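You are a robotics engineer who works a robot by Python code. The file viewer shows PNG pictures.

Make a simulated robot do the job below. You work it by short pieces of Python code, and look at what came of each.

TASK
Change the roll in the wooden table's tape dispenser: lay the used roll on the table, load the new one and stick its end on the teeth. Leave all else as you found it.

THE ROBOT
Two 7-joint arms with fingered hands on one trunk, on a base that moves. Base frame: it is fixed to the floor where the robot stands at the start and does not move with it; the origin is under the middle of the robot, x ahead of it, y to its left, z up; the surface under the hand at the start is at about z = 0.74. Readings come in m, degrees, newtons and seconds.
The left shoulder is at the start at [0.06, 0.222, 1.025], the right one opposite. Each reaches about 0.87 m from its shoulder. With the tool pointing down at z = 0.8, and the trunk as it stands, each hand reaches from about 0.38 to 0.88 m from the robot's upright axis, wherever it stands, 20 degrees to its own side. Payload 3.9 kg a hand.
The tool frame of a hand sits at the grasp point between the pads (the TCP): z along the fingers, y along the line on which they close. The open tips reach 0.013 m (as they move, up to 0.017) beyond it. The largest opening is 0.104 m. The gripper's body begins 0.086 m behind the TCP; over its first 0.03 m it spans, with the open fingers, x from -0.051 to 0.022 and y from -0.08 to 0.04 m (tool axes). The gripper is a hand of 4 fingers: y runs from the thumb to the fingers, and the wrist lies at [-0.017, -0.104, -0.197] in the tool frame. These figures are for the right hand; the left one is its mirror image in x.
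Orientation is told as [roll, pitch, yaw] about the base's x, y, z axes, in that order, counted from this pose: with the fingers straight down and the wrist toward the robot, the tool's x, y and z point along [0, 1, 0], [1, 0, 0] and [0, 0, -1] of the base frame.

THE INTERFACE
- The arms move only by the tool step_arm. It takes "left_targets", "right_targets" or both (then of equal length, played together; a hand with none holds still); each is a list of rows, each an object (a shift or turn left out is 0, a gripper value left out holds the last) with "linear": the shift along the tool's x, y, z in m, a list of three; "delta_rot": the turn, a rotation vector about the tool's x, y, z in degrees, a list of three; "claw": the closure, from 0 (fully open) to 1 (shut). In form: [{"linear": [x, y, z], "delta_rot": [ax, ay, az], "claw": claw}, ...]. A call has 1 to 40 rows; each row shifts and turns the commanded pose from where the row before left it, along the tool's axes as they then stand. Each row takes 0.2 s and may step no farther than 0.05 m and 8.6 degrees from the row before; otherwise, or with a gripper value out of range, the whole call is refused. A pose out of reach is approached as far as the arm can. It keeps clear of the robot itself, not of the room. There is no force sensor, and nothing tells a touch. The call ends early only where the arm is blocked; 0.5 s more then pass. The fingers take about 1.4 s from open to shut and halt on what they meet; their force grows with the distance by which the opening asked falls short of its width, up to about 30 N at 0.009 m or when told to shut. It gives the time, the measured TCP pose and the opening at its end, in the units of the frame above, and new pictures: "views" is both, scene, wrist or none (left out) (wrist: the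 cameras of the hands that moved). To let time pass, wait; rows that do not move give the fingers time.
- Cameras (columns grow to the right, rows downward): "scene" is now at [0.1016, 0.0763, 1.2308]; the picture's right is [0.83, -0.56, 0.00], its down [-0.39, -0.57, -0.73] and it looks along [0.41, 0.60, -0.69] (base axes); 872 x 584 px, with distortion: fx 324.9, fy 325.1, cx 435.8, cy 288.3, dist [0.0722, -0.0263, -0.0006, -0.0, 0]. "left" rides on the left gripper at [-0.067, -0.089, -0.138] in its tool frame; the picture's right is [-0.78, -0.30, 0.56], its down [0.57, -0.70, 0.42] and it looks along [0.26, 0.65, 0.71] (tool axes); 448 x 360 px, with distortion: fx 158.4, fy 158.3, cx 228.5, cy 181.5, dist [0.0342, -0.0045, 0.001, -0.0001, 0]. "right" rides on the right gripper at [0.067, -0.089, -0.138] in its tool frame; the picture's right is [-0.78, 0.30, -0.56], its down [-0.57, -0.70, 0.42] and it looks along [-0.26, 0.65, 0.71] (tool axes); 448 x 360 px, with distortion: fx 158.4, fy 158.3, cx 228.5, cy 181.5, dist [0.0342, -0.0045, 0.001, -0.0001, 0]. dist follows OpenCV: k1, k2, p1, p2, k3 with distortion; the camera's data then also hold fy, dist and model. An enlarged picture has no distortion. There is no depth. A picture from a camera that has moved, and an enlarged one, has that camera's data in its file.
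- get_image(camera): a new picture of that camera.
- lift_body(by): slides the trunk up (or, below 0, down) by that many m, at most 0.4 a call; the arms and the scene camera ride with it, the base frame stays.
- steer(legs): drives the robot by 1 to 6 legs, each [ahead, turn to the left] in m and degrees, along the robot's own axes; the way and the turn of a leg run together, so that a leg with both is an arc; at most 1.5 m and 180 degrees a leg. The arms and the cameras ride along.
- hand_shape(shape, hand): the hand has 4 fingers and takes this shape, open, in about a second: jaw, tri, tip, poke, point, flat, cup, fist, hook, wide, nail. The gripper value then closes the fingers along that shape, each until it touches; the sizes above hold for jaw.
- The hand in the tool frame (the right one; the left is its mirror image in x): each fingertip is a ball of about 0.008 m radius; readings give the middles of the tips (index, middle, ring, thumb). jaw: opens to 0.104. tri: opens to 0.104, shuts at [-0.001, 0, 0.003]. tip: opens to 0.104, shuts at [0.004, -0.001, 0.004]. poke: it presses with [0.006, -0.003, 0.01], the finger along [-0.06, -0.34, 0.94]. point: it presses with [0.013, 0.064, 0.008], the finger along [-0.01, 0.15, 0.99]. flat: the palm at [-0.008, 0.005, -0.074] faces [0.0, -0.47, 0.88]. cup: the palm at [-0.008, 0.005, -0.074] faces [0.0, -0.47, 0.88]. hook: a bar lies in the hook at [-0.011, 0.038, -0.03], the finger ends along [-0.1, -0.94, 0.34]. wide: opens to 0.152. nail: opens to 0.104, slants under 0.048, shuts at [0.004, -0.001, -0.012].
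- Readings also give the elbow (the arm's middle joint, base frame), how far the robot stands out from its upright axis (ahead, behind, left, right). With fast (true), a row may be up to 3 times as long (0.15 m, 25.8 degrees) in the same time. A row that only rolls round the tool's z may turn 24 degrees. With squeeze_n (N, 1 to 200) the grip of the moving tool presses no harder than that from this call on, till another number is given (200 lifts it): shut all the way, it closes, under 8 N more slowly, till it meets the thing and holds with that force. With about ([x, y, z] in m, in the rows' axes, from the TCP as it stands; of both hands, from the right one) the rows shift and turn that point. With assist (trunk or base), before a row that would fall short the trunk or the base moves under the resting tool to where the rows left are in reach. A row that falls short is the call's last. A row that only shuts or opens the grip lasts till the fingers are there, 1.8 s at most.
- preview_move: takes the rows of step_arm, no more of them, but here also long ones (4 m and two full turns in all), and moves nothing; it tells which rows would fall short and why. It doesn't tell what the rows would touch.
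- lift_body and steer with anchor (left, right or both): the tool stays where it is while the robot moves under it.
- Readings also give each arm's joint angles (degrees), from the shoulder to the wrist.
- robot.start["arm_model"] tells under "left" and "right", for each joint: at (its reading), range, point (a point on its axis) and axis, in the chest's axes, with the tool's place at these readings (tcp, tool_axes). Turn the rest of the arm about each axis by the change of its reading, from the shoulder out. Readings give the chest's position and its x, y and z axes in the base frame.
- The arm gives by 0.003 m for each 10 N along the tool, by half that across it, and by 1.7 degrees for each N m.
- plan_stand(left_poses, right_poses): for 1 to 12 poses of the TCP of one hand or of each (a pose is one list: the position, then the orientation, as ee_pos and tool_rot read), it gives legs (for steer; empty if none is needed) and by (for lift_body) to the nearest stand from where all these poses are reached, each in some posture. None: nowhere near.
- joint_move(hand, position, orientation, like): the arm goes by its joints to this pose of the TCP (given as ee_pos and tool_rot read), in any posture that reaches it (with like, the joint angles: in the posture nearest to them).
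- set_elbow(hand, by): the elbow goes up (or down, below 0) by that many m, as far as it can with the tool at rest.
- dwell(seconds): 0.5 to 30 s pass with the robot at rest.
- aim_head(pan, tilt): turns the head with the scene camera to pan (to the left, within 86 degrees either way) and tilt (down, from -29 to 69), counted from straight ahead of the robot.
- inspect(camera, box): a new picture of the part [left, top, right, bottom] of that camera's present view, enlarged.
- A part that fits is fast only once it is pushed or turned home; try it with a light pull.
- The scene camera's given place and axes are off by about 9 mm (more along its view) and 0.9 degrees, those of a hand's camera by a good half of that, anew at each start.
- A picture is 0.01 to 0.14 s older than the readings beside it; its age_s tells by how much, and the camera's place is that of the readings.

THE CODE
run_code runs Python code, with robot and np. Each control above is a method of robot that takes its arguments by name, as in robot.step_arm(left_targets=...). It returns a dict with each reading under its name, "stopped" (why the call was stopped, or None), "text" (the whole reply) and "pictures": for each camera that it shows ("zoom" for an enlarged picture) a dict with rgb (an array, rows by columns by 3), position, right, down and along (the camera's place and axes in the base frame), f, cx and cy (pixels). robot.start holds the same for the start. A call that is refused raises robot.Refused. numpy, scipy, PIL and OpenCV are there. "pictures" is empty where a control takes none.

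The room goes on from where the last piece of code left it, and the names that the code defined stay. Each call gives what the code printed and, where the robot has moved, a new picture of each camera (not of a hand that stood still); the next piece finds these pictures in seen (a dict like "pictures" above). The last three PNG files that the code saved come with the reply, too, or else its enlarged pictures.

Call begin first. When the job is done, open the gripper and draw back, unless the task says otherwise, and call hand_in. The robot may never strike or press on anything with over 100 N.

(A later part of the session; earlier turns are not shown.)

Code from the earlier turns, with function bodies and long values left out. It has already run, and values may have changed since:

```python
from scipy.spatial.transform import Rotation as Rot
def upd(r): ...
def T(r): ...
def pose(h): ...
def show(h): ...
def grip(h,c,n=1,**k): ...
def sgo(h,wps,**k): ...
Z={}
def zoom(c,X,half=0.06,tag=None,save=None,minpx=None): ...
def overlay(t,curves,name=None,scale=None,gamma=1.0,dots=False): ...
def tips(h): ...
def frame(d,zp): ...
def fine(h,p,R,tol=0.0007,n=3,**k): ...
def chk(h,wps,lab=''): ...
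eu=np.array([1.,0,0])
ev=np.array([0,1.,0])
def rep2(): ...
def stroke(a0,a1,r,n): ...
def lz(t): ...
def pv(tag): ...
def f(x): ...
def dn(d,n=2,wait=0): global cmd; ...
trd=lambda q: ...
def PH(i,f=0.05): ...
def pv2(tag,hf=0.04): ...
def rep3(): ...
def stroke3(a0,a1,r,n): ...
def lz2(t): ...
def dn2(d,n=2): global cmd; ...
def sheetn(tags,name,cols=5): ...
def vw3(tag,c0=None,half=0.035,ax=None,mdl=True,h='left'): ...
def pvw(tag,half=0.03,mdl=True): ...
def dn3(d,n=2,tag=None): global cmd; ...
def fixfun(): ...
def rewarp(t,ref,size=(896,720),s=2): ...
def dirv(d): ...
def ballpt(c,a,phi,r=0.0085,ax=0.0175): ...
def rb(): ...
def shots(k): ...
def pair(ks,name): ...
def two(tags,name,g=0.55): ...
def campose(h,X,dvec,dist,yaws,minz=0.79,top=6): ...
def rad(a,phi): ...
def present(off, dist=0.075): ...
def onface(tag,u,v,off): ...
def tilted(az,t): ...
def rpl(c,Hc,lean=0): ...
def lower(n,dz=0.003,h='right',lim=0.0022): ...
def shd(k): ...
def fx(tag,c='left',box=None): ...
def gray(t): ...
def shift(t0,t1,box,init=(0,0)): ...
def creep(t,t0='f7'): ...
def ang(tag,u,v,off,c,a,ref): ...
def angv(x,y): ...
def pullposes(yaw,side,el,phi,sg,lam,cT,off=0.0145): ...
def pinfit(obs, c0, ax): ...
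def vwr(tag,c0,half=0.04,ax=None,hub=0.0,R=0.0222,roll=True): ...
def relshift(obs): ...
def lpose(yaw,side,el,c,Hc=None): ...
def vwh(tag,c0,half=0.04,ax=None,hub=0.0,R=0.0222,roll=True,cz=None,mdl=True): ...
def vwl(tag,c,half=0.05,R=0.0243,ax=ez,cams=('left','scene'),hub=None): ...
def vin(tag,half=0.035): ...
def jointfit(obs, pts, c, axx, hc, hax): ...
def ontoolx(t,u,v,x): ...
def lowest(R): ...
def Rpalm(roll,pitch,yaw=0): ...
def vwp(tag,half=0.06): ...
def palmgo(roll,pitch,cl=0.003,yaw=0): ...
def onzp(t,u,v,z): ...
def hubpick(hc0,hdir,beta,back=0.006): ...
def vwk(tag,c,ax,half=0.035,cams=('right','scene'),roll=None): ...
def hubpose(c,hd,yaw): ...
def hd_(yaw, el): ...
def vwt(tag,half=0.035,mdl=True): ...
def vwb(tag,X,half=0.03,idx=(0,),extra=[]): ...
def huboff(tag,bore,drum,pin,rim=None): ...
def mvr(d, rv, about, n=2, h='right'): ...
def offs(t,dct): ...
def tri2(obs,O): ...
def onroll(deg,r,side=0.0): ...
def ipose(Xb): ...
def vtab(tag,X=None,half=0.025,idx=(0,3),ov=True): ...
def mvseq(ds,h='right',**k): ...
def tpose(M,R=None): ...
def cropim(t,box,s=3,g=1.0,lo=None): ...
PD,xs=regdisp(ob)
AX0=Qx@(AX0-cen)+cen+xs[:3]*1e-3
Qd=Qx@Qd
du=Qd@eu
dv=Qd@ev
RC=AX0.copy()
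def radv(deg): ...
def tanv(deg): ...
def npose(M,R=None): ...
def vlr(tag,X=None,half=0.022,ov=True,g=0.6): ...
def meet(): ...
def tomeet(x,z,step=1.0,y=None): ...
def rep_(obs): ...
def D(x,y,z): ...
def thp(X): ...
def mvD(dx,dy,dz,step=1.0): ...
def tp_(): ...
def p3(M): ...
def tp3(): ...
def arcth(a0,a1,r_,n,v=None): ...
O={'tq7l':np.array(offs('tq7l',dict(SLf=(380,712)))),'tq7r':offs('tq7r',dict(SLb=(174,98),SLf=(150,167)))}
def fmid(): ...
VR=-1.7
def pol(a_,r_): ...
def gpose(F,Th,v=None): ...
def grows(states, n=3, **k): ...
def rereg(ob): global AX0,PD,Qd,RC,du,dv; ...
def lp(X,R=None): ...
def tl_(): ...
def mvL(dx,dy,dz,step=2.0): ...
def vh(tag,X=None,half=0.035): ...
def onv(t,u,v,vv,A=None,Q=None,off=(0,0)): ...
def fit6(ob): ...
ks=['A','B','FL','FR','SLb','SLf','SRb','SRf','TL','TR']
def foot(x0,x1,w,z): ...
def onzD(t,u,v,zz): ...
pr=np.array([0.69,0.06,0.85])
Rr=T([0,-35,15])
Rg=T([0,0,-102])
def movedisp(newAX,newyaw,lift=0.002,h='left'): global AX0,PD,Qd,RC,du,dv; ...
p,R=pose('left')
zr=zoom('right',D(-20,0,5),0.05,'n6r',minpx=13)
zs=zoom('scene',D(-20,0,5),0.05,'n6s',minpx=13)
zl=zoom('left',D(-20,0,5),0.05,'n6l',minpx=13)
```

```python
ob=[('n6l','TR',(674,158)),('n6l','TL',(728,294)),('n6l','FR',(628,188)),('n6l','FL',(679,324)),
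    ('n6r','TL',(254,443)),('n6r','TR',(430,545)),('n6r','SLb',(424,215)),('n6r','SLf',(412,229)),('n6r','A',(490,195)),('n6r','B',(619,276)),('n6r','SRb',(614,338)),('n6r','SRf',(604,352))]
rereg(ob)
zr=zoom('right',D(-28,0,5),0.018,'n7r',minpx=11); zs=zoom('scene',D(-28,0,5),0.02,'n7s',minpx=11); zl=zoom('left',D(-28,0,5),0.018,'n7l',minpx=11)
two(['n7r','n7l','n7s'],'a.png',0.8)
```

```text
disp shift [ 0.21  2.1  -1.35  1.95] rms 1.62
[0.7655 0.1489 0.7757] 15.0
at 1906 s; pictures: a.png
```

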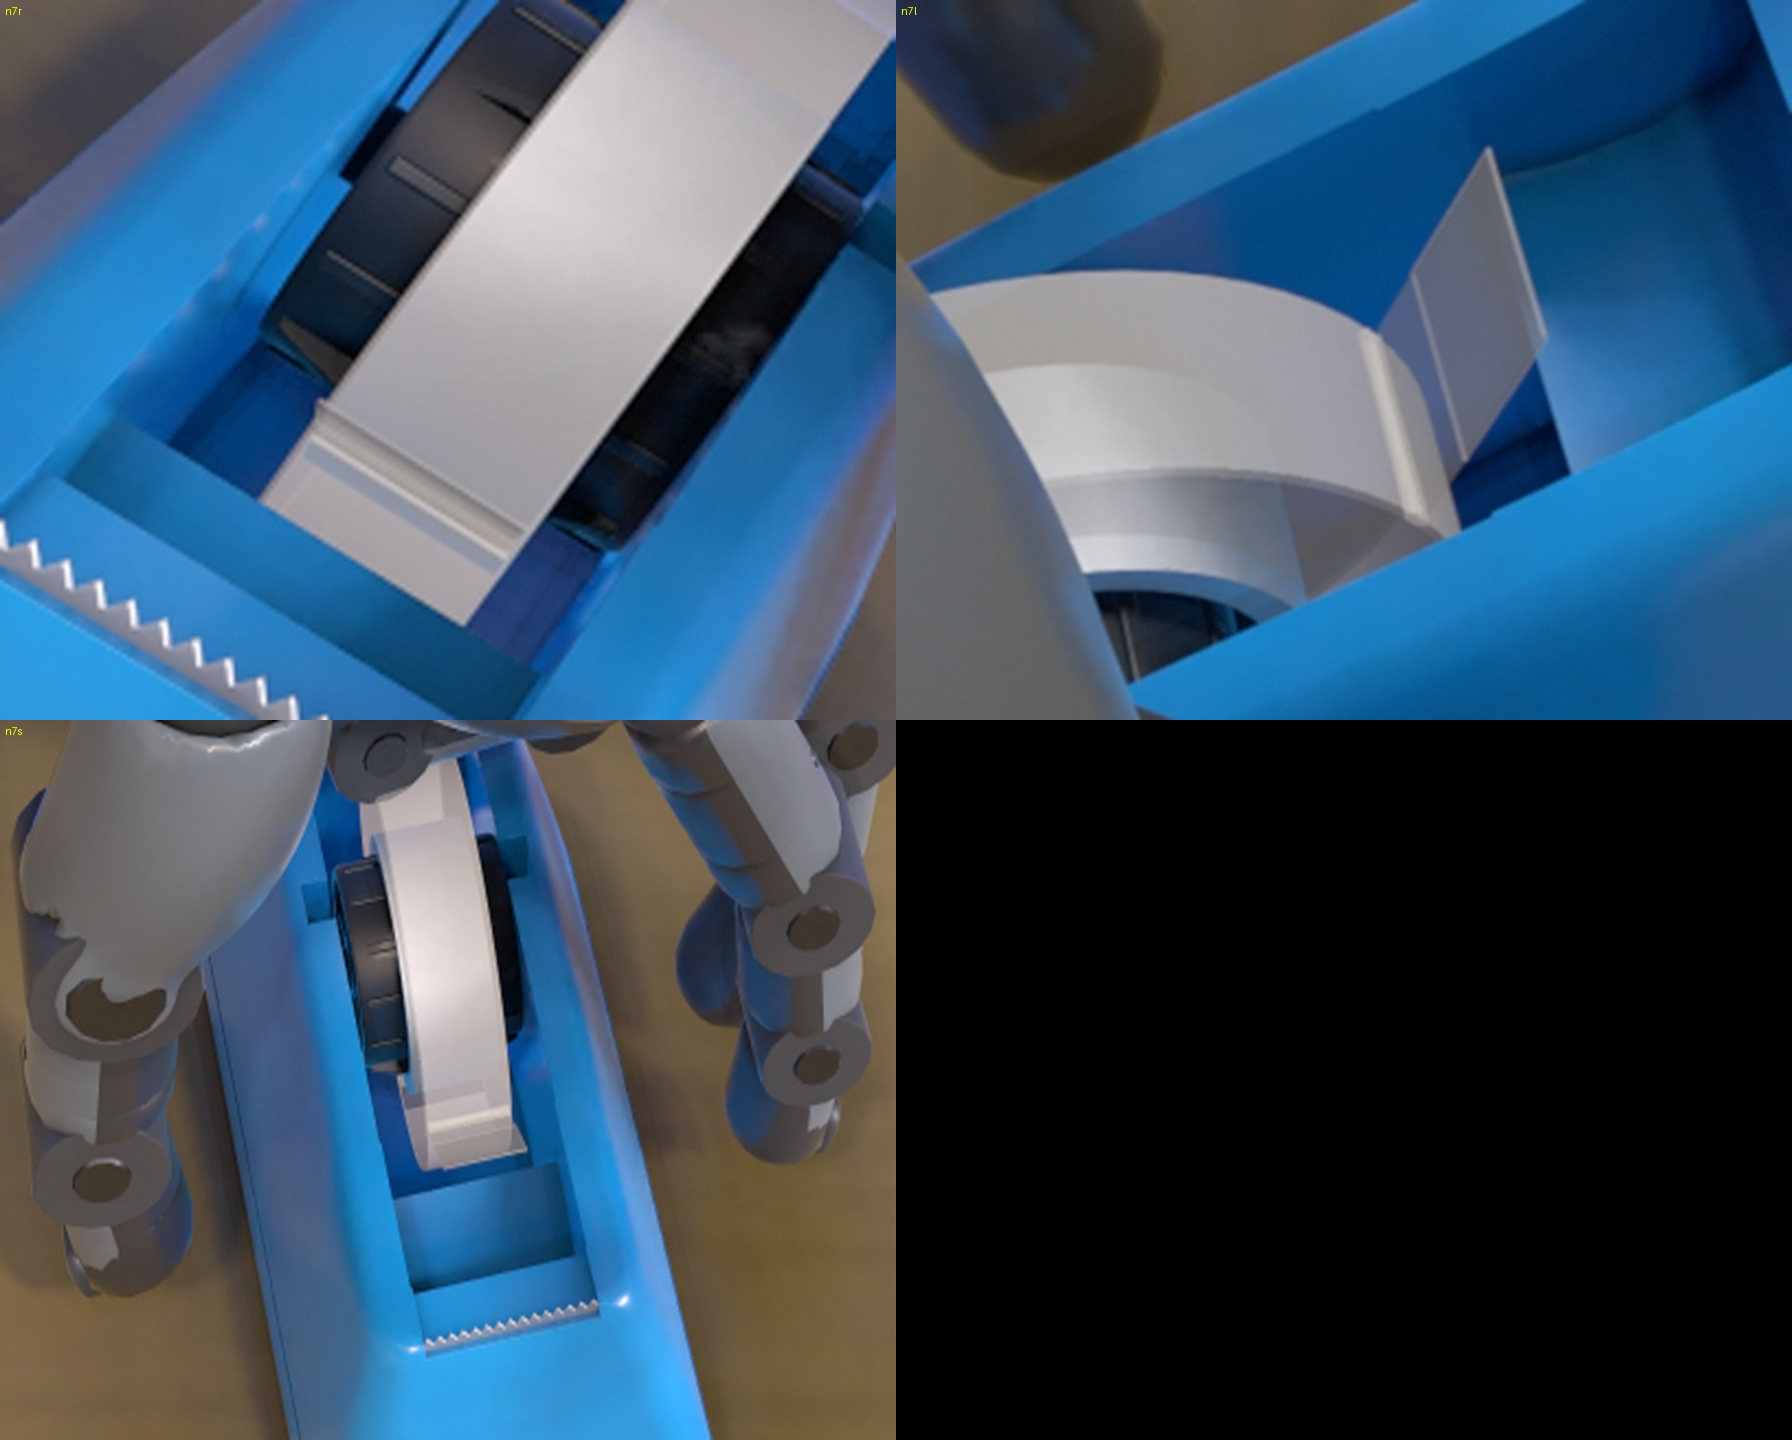

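```python
oL=offs('n6l',{n:uv for t,n,uv in ob if t=='n6l'}); oR=offs('n6r',{n:uv for t,n,uv in ob if t=='n6r'})
O['n7l']=oL*Z['n7l']['f']/Z['n6l']['f']; O['n7r']=oR*Z['n7r']['f']/Z['n6r']['f']
o=rep_({'tipR':[('n7l',594,148),('n7r',512,560)],'tipL':[('n7l',651,338),('n7r',312,437)],'ridgeR':[('n7l',476,330),('n7r',522,532)],'ridgeL':[('n7l',521,520),('n7r',322,402)]})
```

```text
n6l [[3.2, 2.3], [2.3, 3.3], [2.0, 1.8], [1.9, 2.1]]
n6r [[-7.0, 6.4], [-2.0, 6.6], [-3.8, 2.5], [-2.8, 2.9], [-2.8, 3.2], [-0.9, 2.0], [0.4, 4.1], [0.9, 3.3]]
tipR [-38.   -7.9   4.9] r 38.3 ang -82.6 [0.6 0.6]
tipL [-37.7   3.3   4.6] r 38.0 ang -83.1 [0.5 0.5]
ridgeR [-25.   -7.   -1.5] r 25.1 ang -93.5 [0.1 0.1]
ridgeL [-25.    4.8  -1.2] r 25.0 ang -92.7 [0. 0.]
at 1906 s; pictures: none, as the robot has not moved
```

```python
p,R=pose('left')
Rh=T([-15,0,-90+15+3]); ph=D(14,0,-5)
wps=[(p+[0,0,0.035],R),(D(22,0,30),Rh),(D(16,0,5),Rh)]
chk('left',wps)
sgo('left',wps,step=0.008,rstep=3)
fine('left',ph,Rh,step=0.005)
print(((np.array(tips('left'))-AX0)@Qd*1e3).round(1))
zr=zoom('right',D(-10,0,10),0.07,'n8r',minpx=13); zs=zoom('scene',D(-10,0,10),0.08,'n8s',minpx=13); zl=zoom('left',D(-20,0,10),0.06,'n8l',minpx=13)
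two(['n8r','n8s','n8l'],'a.png',0.6)
```

```text
left [ 63.  32. -57.  57. 105. -67. -44.] err 0.0 elb [0.49 0.39 1.04] maxflex 93.0 min|q6| 48.0
left pos [0.78   0.1534 0.7758] rpy [-15.7   0.3 -72.1] gap 0.0733 q [63.6, 32.7, -58.5, 56.5, 107.0, -67.1, -44.0] elbow [0.4896 0.385  1.0395] t 1909.6
left pos [0.7775 0.1539 0.7718] rpy [-14.9  -0.2 -71.9] gap 0.0733 q [62.6, 33.4, -58.4, 58.0, 106.4, -65.7, -43.9] elbow [0.4838 0.3904 1.0373] t 1911.6
[[  4.  -43.5  -4.7]
 [ 24.1 -41.4  -9.5]
 [ 55.6  11.3  40.1]
 [  9.2  47.7  -7.1]]
at 1912 s; pictures: scene, left, a.png
```

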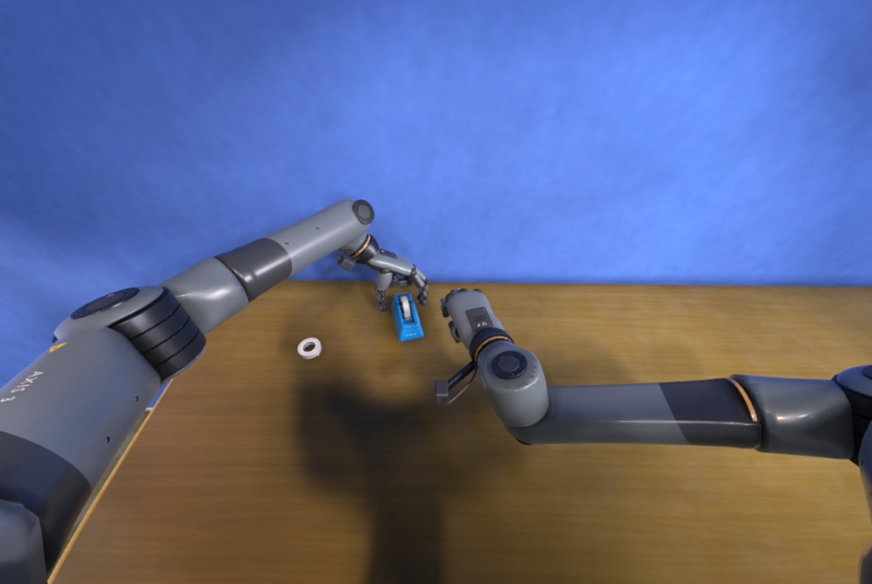

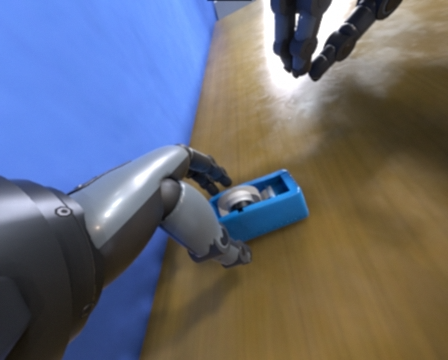

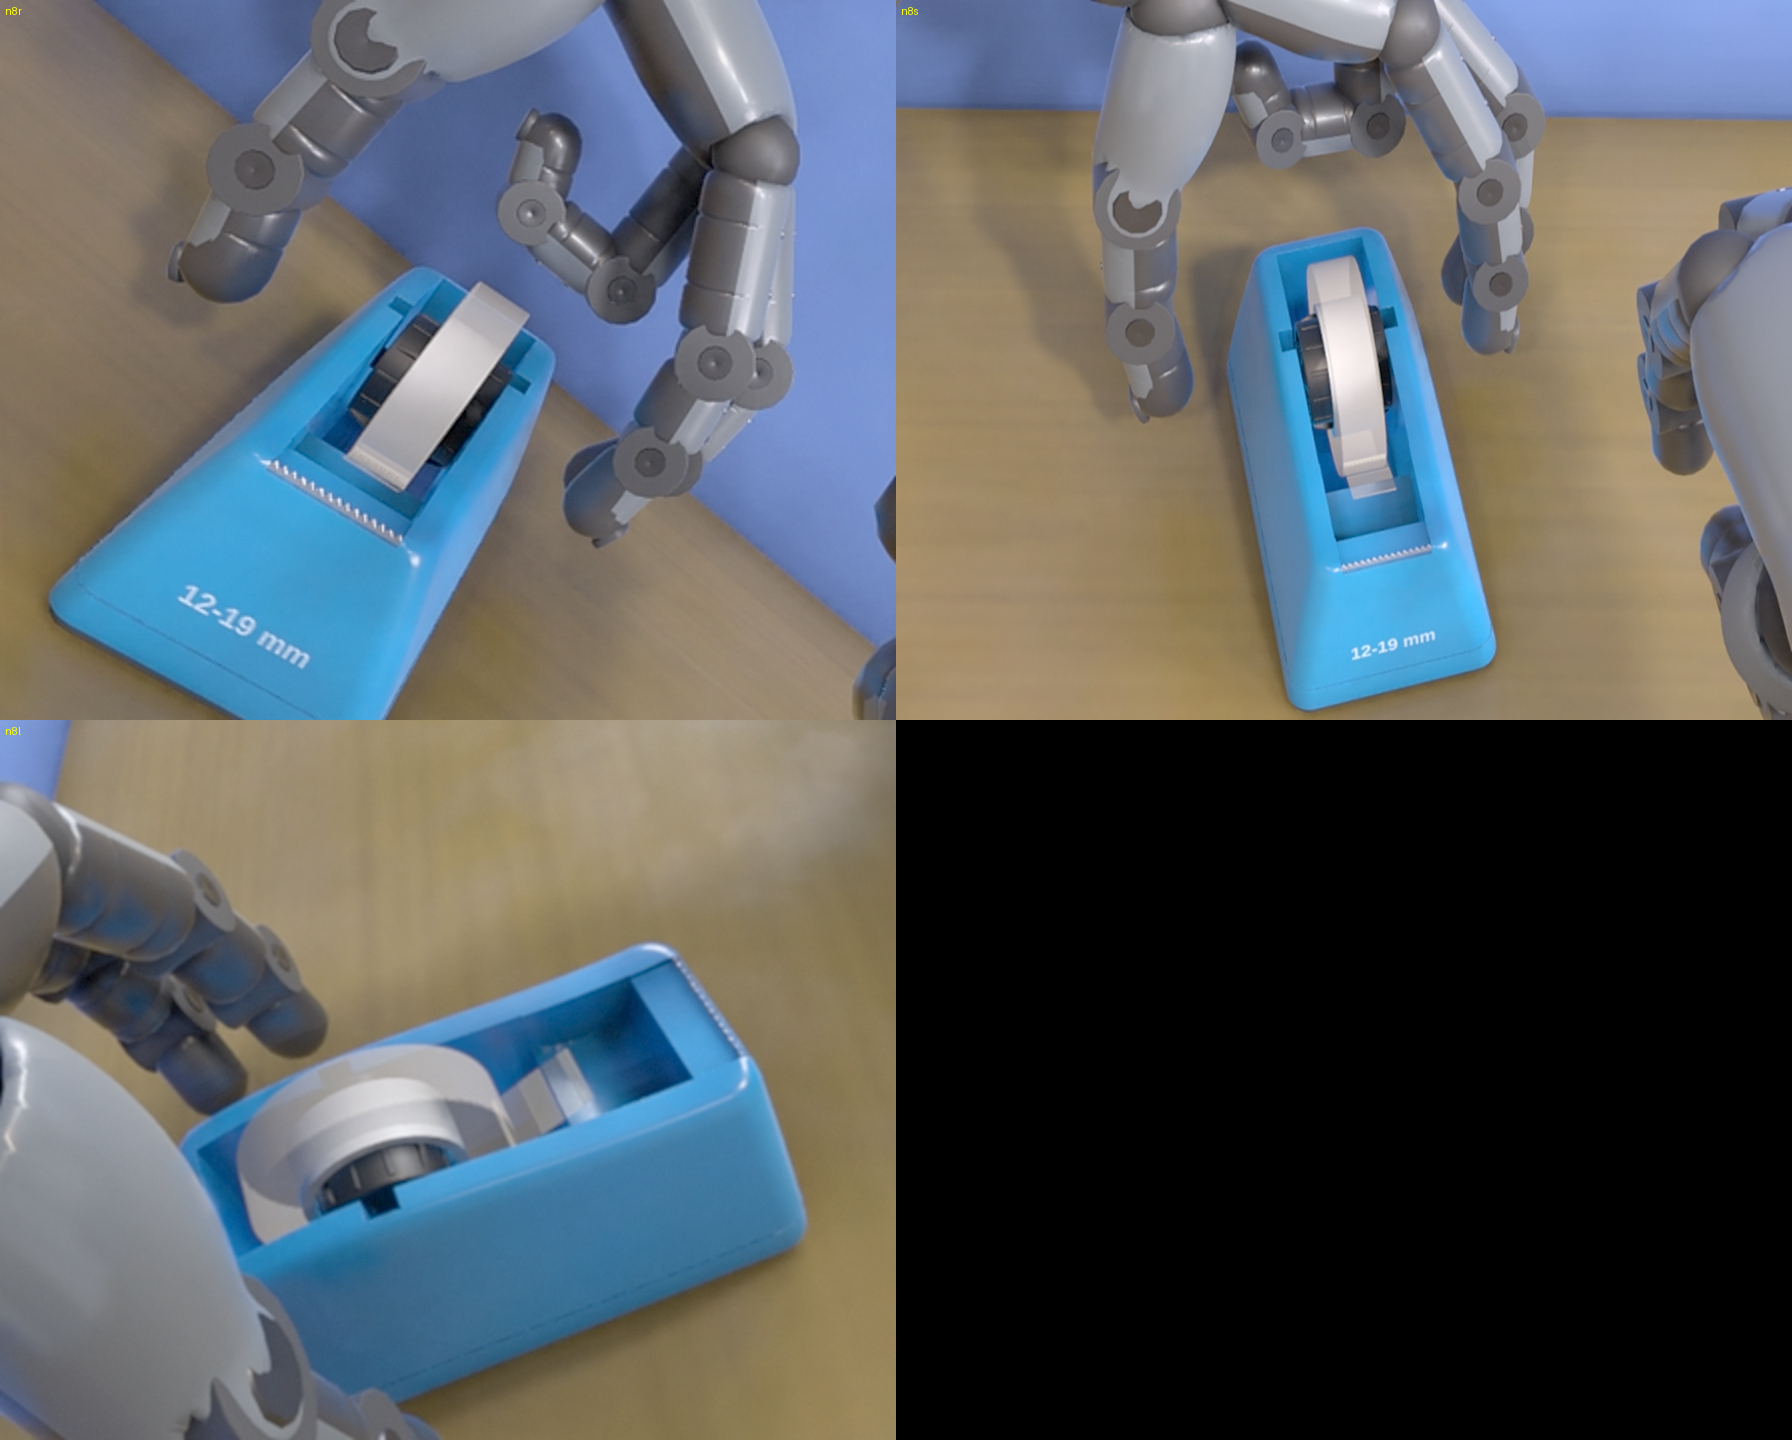

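```python
mvL(1,-1.5,-1.5)
grip('left',0.5); grip('left',1,1,squeeze_n=20); upd(robot.dwell(seconds=0.6)); show('left')
print(((np.array(tips('left'))-AX0)@Qd*1e3).round(1))
zl=zoom('left',D(-28,0,0),0.03,'n9l',minpx=11); zs=zoom('scene',D(-10,0,10),0.06,'n9s',minpx=13)
upd(robot.dwell(seconds=2))
zl=zoom('left',D(-28,0,0),0.03,'n10l',minpx=11); zr=zoom('right',D(-28,0,0),0.035,'n10r',minpx=11)
two(['n9l','n10l','n9s','n10r'],'a.png',0.7)
```

```text
left pos [0.7807 0.1521 0.7715] rpy [-14.9  -0.2 -71.7] gap 0.0391 q [62.9, 32.6, -58.3, 56.8, 106.4, -65.8, -44.3] elbow [0.4882 0.3855 1.0357] t 1915.0
[[  7.1 -28.3  -5.9]
 [ 26.9 -29.  -10.6]
 [ 60.2   9.3  47.2]
 [ 13.1  28.5  -6.5]]
at 1917 s; pictures: scene, left, a.png
```

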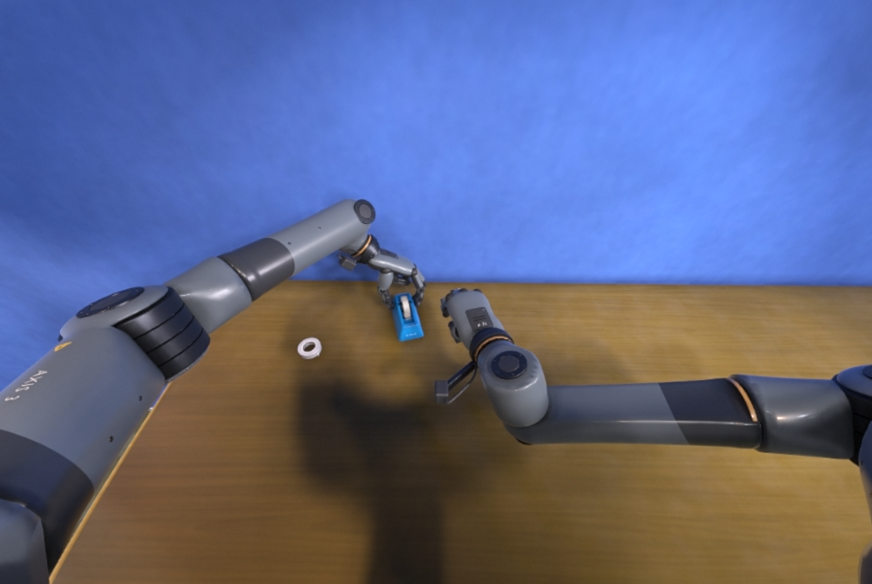

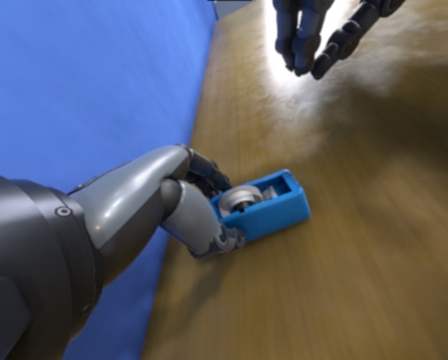

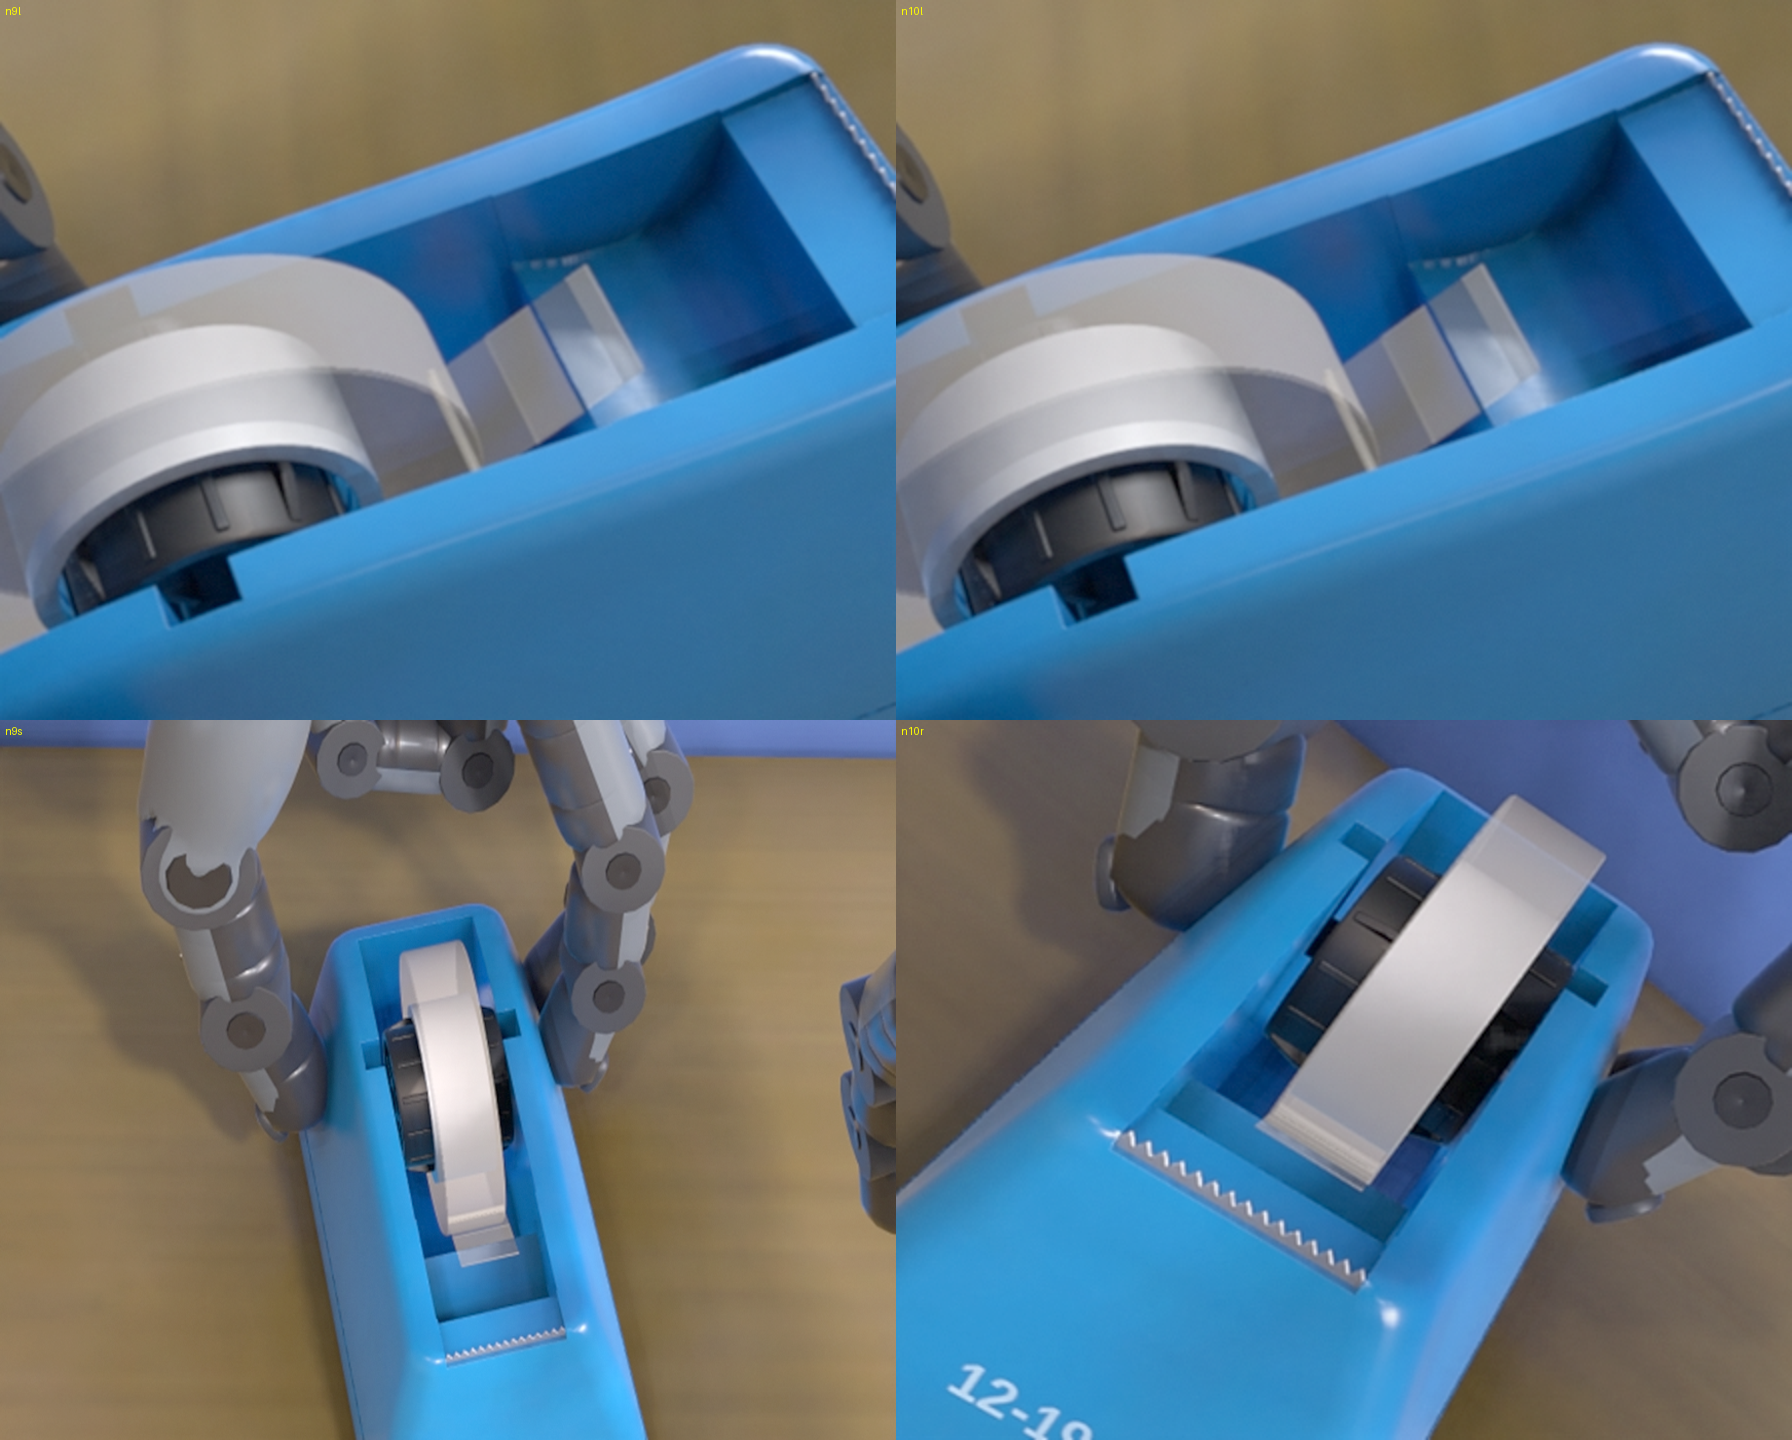

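```python
zl=zoom('left',D(-20,0,5),0.05,'n11l',minpx=13); zr=zoom('right',D(-20,0,5),0.05,'n11r',minpx=13)
ob=[('n10l','TR',(818,75)),('n10l','FR',(722,112)),('n10l','FL',(858,328)),('n10l','SLf',(242,599)),('n10l','SLb',(169,626)),
    ('n10r','TL',(232,413)),('n10r','TR',(467,552)),('n10r','SLb',(459,101)),('n10r','SLf',(443,119)),('n10r','A',(545,70)),('n10r','B',(722,188)),('n10r','SRb',(713,269)),('n10r','SRf',(700,287))]
rereg(ob)
O['n10l']=offs('n10l',{n:uv for t,n,uv in ob if t=='n10l'}); O['n10r']=offs('n10r',{n:uv for t,n,uv in ob if t=='n10r'})
o=rep_({'tipR':[('n10l',585,265),('n10r',469,470)],'tipL':[('n10l',643,372),('n10r',362,407)]})
for nm,uv in (('ridgeL',(478,470)),('platerootL',(535,445)),): print(nm,onv('n10l',*uv,4.0,off=O['n10l']).round(1))
for nm,uv in (('platerootR',(483,337)),('ridgeR',(432,370))): print(nm,onv('n10l',*uv,-7.5,off=O['n10l']).round(1))
print(VR)
```

```text
disp shift [-2.69 -0.38 -1.21 -0.27] rms 4.53
[0.7628 0.1487 0.7757] 14.7
n10l [[4.4, 8.8], [0.2, 5.3], [1.3, 12.9], [5.8, 14.6], [4.9, 15.2]]
n10r [[0.9, 6.9], [3.4, 6.2], [-0.9, 3.4], [0.9, 3.4], [-2.6, 2.8], [-0.2, 4.4], [1.0, 5.0], [2.2, 3.2]]
tipR [-38.9  -7.5   0.3] r 38.9 ang -89.5 [0.1 0.1]
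tipL [-38.9   3.8   0. ] r 38.9 ang -90.0 [0.2 0.2]
ridgeL [-23.8   4.   -4.9]
platerootL [-28.9   4.   -4.6]
platerootR [-28.9  -7.5  -4.1]
ridgeR [-23.8  -7.5  -5.9]
-1.7
at 1917 s; pictures: 4952_zoom.png, 4954_zoom.png
```

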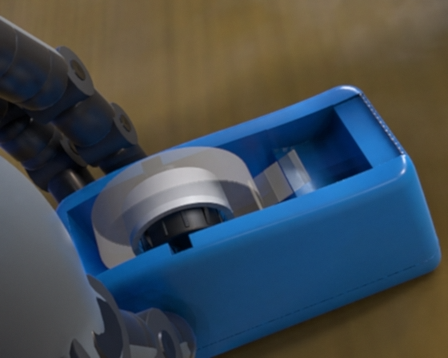

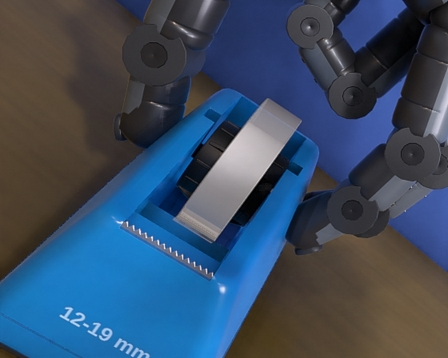

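```python
Tt=np.array([-0.5,-8.4-0.07*51.5,2.7])
def thpose(x,z,tau,v=-2.0):
    R=frame(tanv(tau),-radv(tau)); return D(x,v,z)-R@Tt*1e-3,R
x_,z_=pol(-52,48)
w0=thpose(x_-15,z_+12,-58); w1=thpose(x_,z_,-58)
chk('right',[w0,w1,thpose(*pol(-10,32),-58)])
sgo('right',[w0,w1],step=0.012,rstep=4); fine('right',*w1); tp3()
vlr('m1',D(-25,0,15),0.035)
```

```text
right [ 52.  30. -91.  82. -53. -65. 126.] err 0.0 elb [ 0.45 -0.23  0.97] maxflex 110.0 min|q6| 65.0
right pos [0.7322 0.1375 0.8155] rpy [  0.3 -58.1  14.3] gap 0.0099 q [47.9, 32.5, -90.4, 87.6, -55.9, -67.7, 124.1] elbow [ 0.4397 -0.2406  0.9616] t 1919.6
right pos [0.7302 0.1375 0.8166] rpy [  0.2 -58.   14.4] gap 0.0099 q [47.7, 32.6, -90.2, 87.9, -56.0, -67.8, 123.8] elbow [ 0.4385 -0.2419  0.9578] t 1921.1
idx [-24.9   5.   48. ] mid [-25.1 -13.7  48.2] thumb [-40.1  -3.   29. ] r [54.1 54.3 49.5]
at 1921 s; pictures: scene, right, a.png, b.png
```

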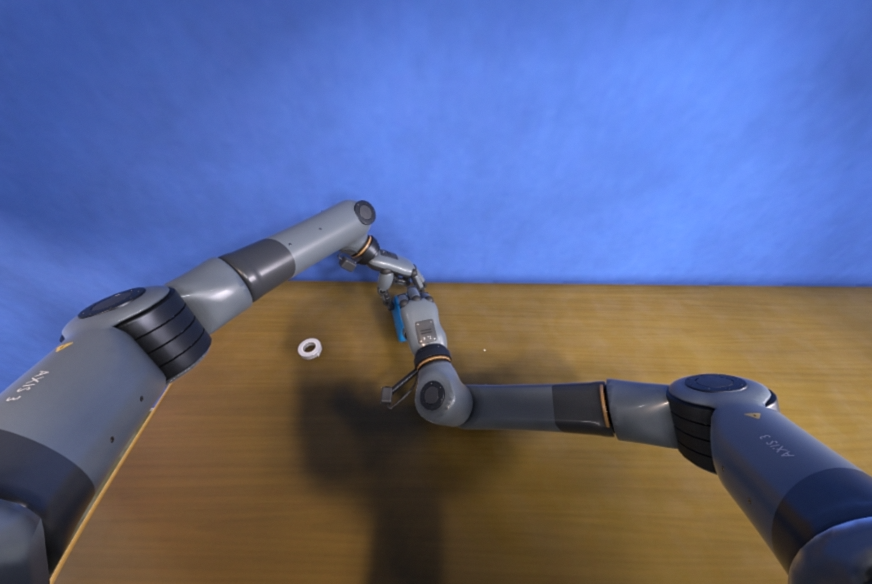

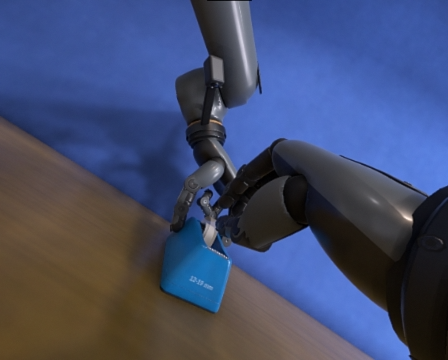

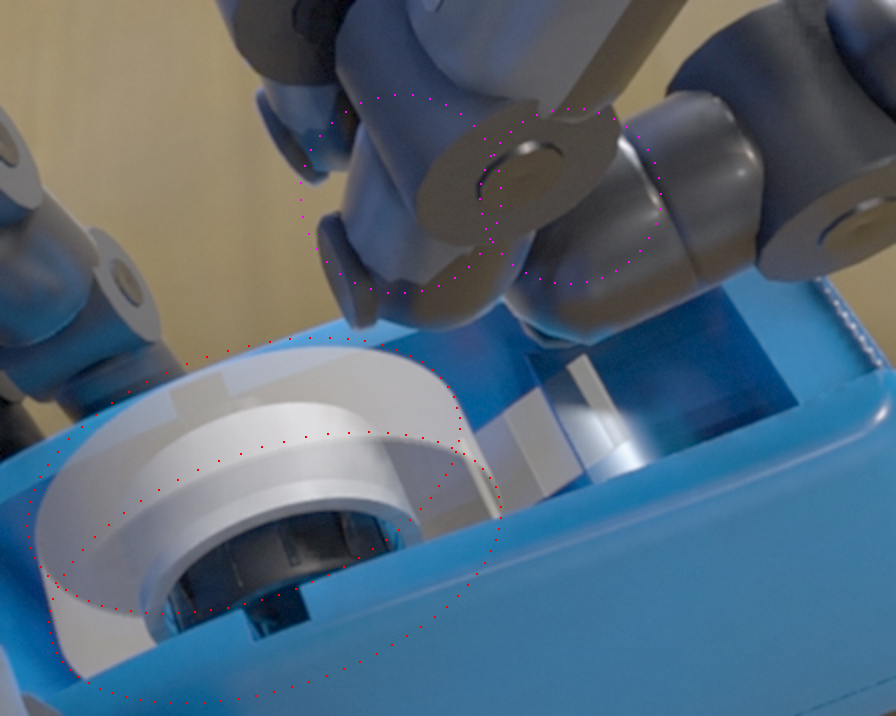

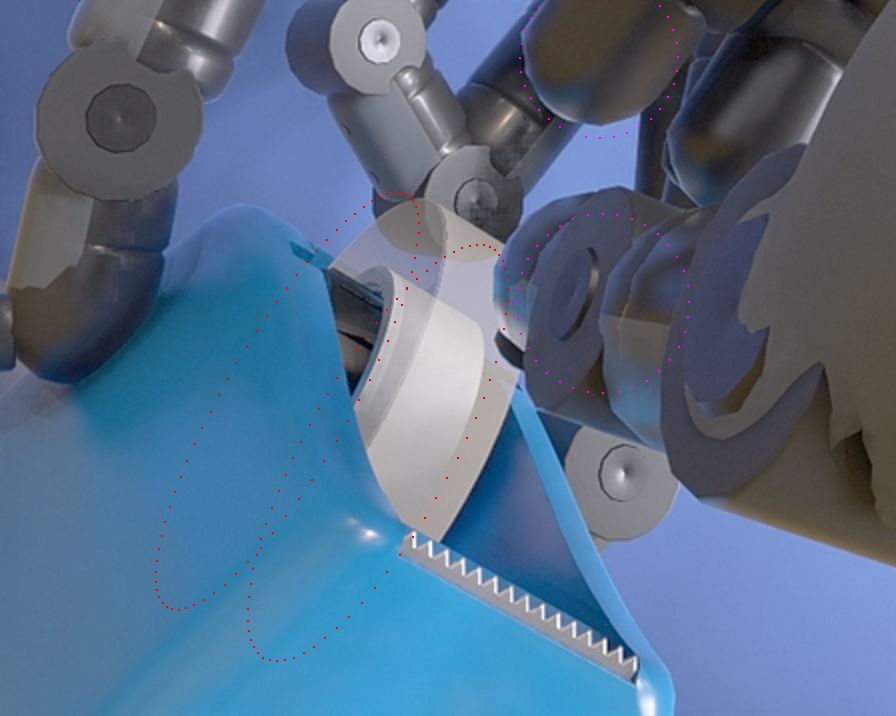

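```python
x_,z_=pol(-52,36); t=tp3()[2]
mvD(x_-t[0],-2-t[1],z_-t[2],1.5); tp3()
vlr('m2',D(-22,0,15),0.025)
```

```text
idx [-24.9   5.   48. ] mid [-25.1 -13.7  48.2] thumb [-40.1  -3.   29. ] r [54.1 54.3 49.5]
idx [-14.1   7.4  40.5] mid [-14.4 -11.3  40.6] thumb [-29.3  -0.6  21.4] r [42.9 43.  36.3]
at 1924 s; pictures: scene, right, a.png, b.png
```

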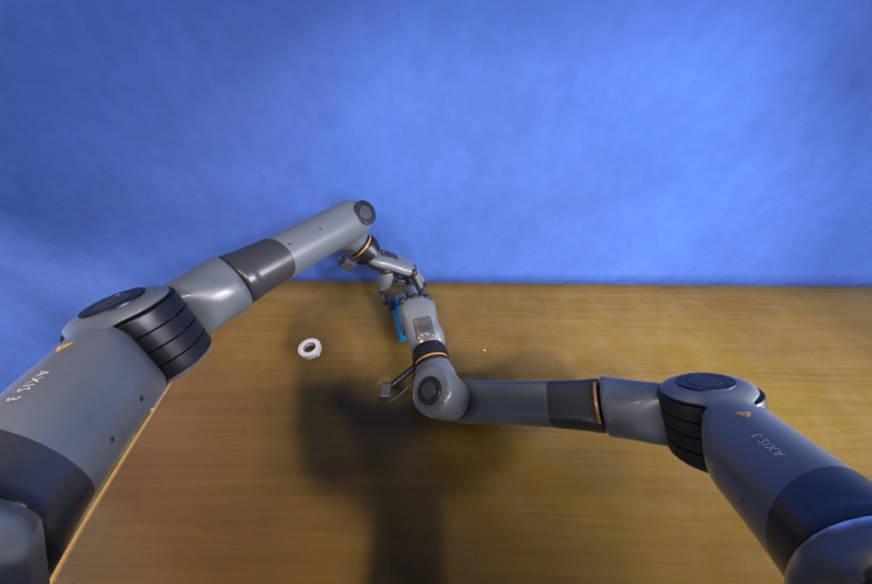

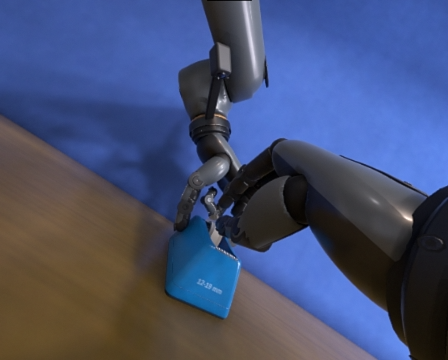

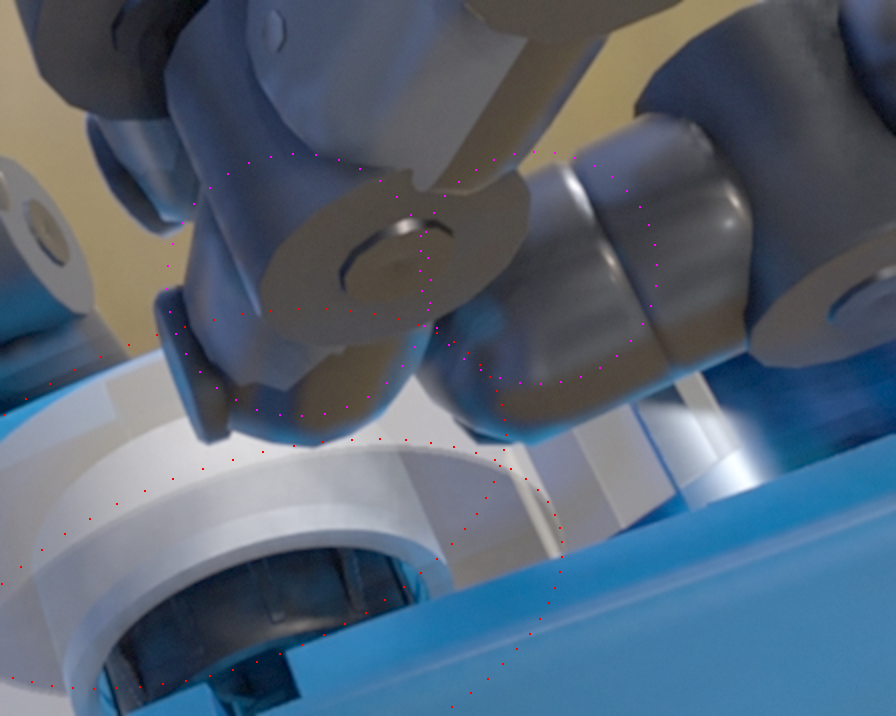

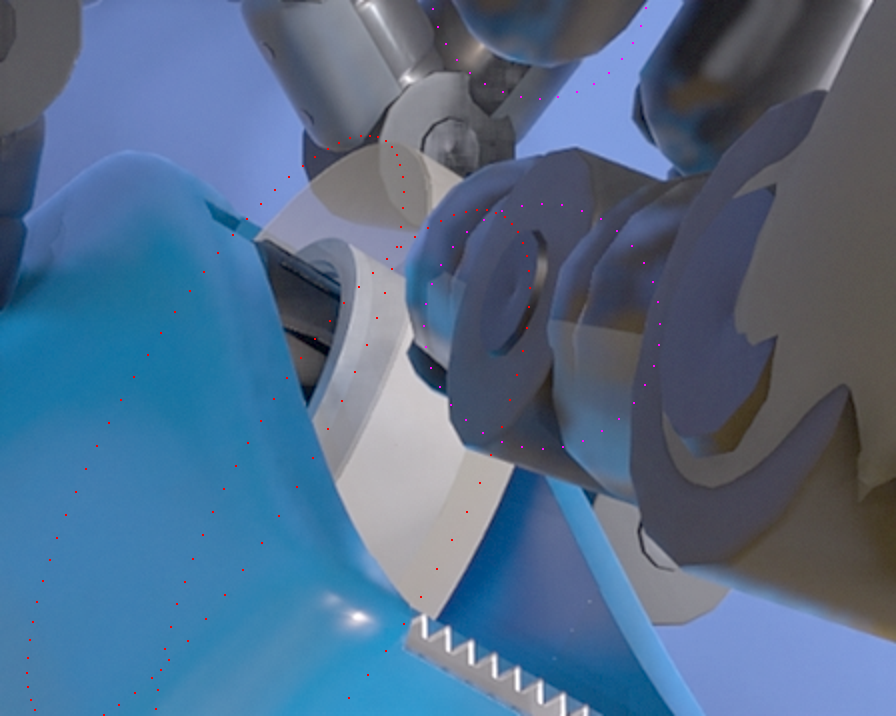

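```python
arcth(-53,-35,32.3,7,v=-1.8)
vlr('m3',D(-22,0,12),0.028,ov=False)
```

```text
idx [-3.3  6.7 46.8] mid [ -3.5 -12.   46.8] thumb [-17.8  -0.5  28.6] r [46.9 47.  33.7]
at 1927 s; pictures: scene, right, a.png, b.png
```

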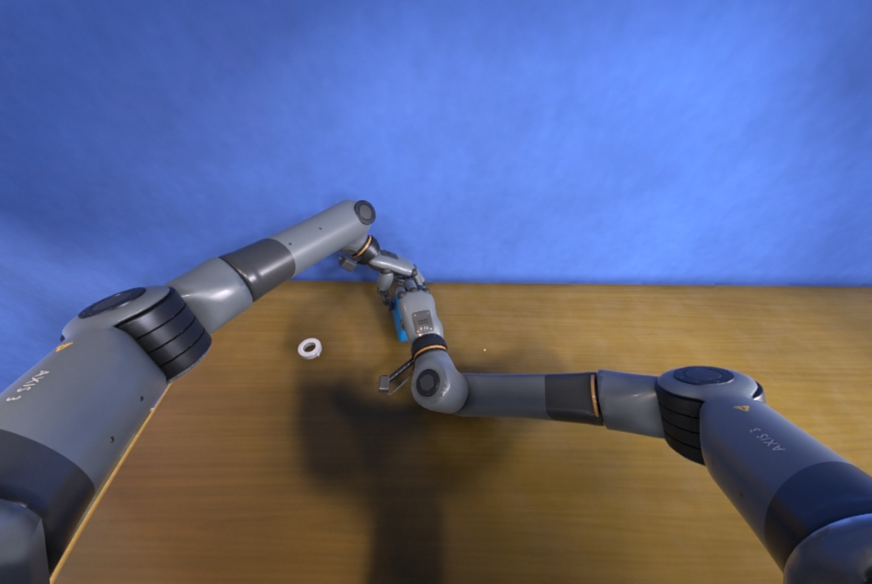

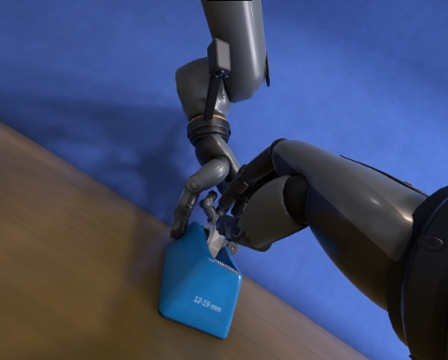

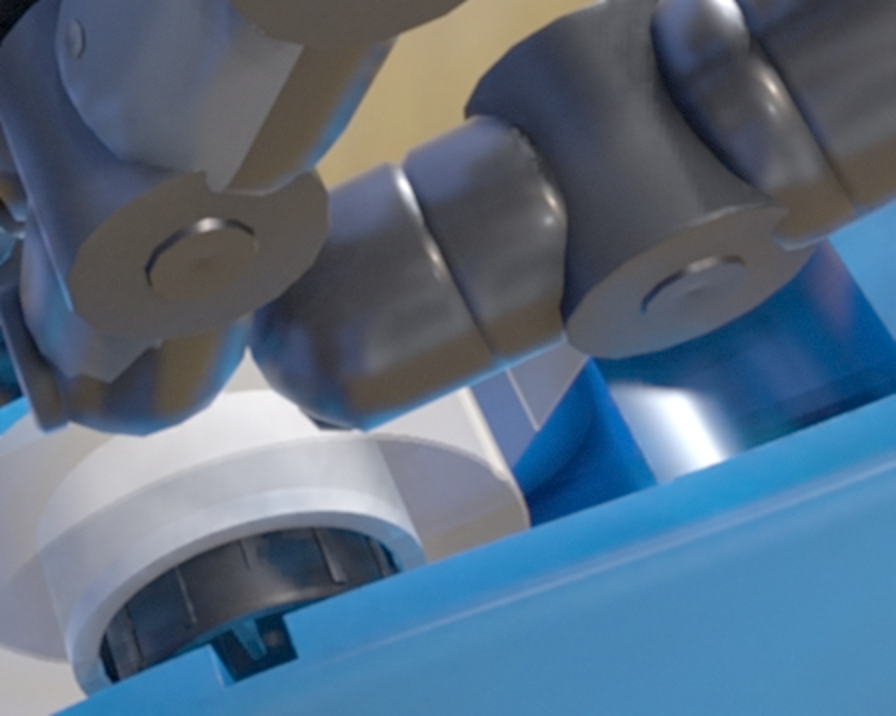

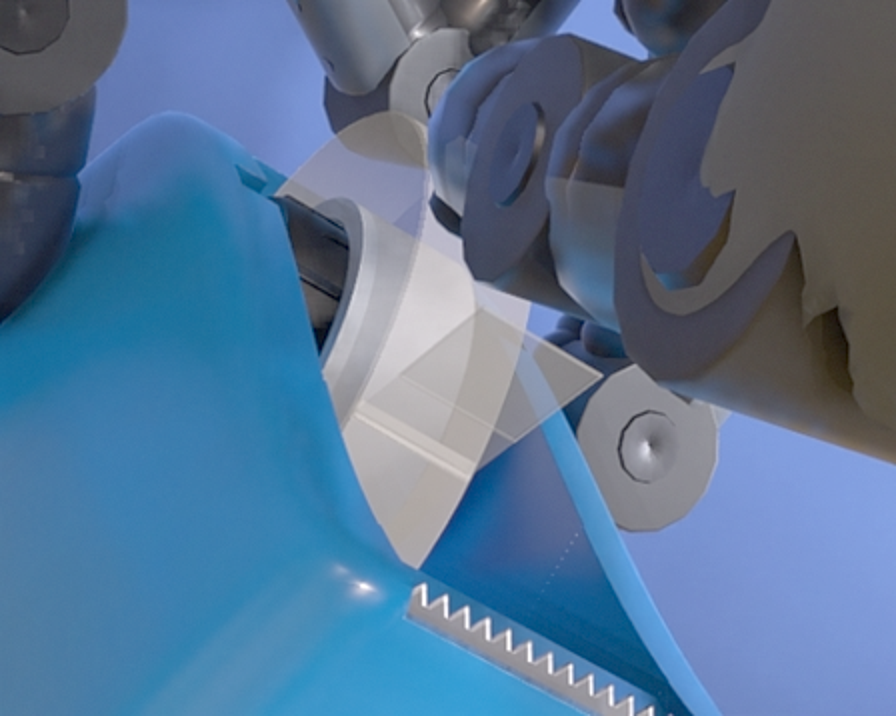

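```python
arcth(-32,-15,33.0,6)
vlr('m4',D(-22,0,15),0.028,ov=False)
mvD(-1.5,0,6,1.0); upd(robot.dwell(seconds=1)); tp3()
vlr('m5',D(-22,0,15),0.028,ov=False)
two(['m4l','m4r','m5l','m5r'],'a.png',0.6); import os; os.remove('b.png')
```

```text
idx [ 5.9  8.1 51.8] mid [  5.6 -10.6  51.9] thumb [-8.  -0.5 31.7] r [52.1 52.2 32.6]
idx [ 4.8  5.9 54. ] mid [  4.5 -12.8  54.1] thumb [-8.6 -2.  33.8] r [54.2 54.3 34.9]
at 1933 s; pictures: scene, right, a.png
```

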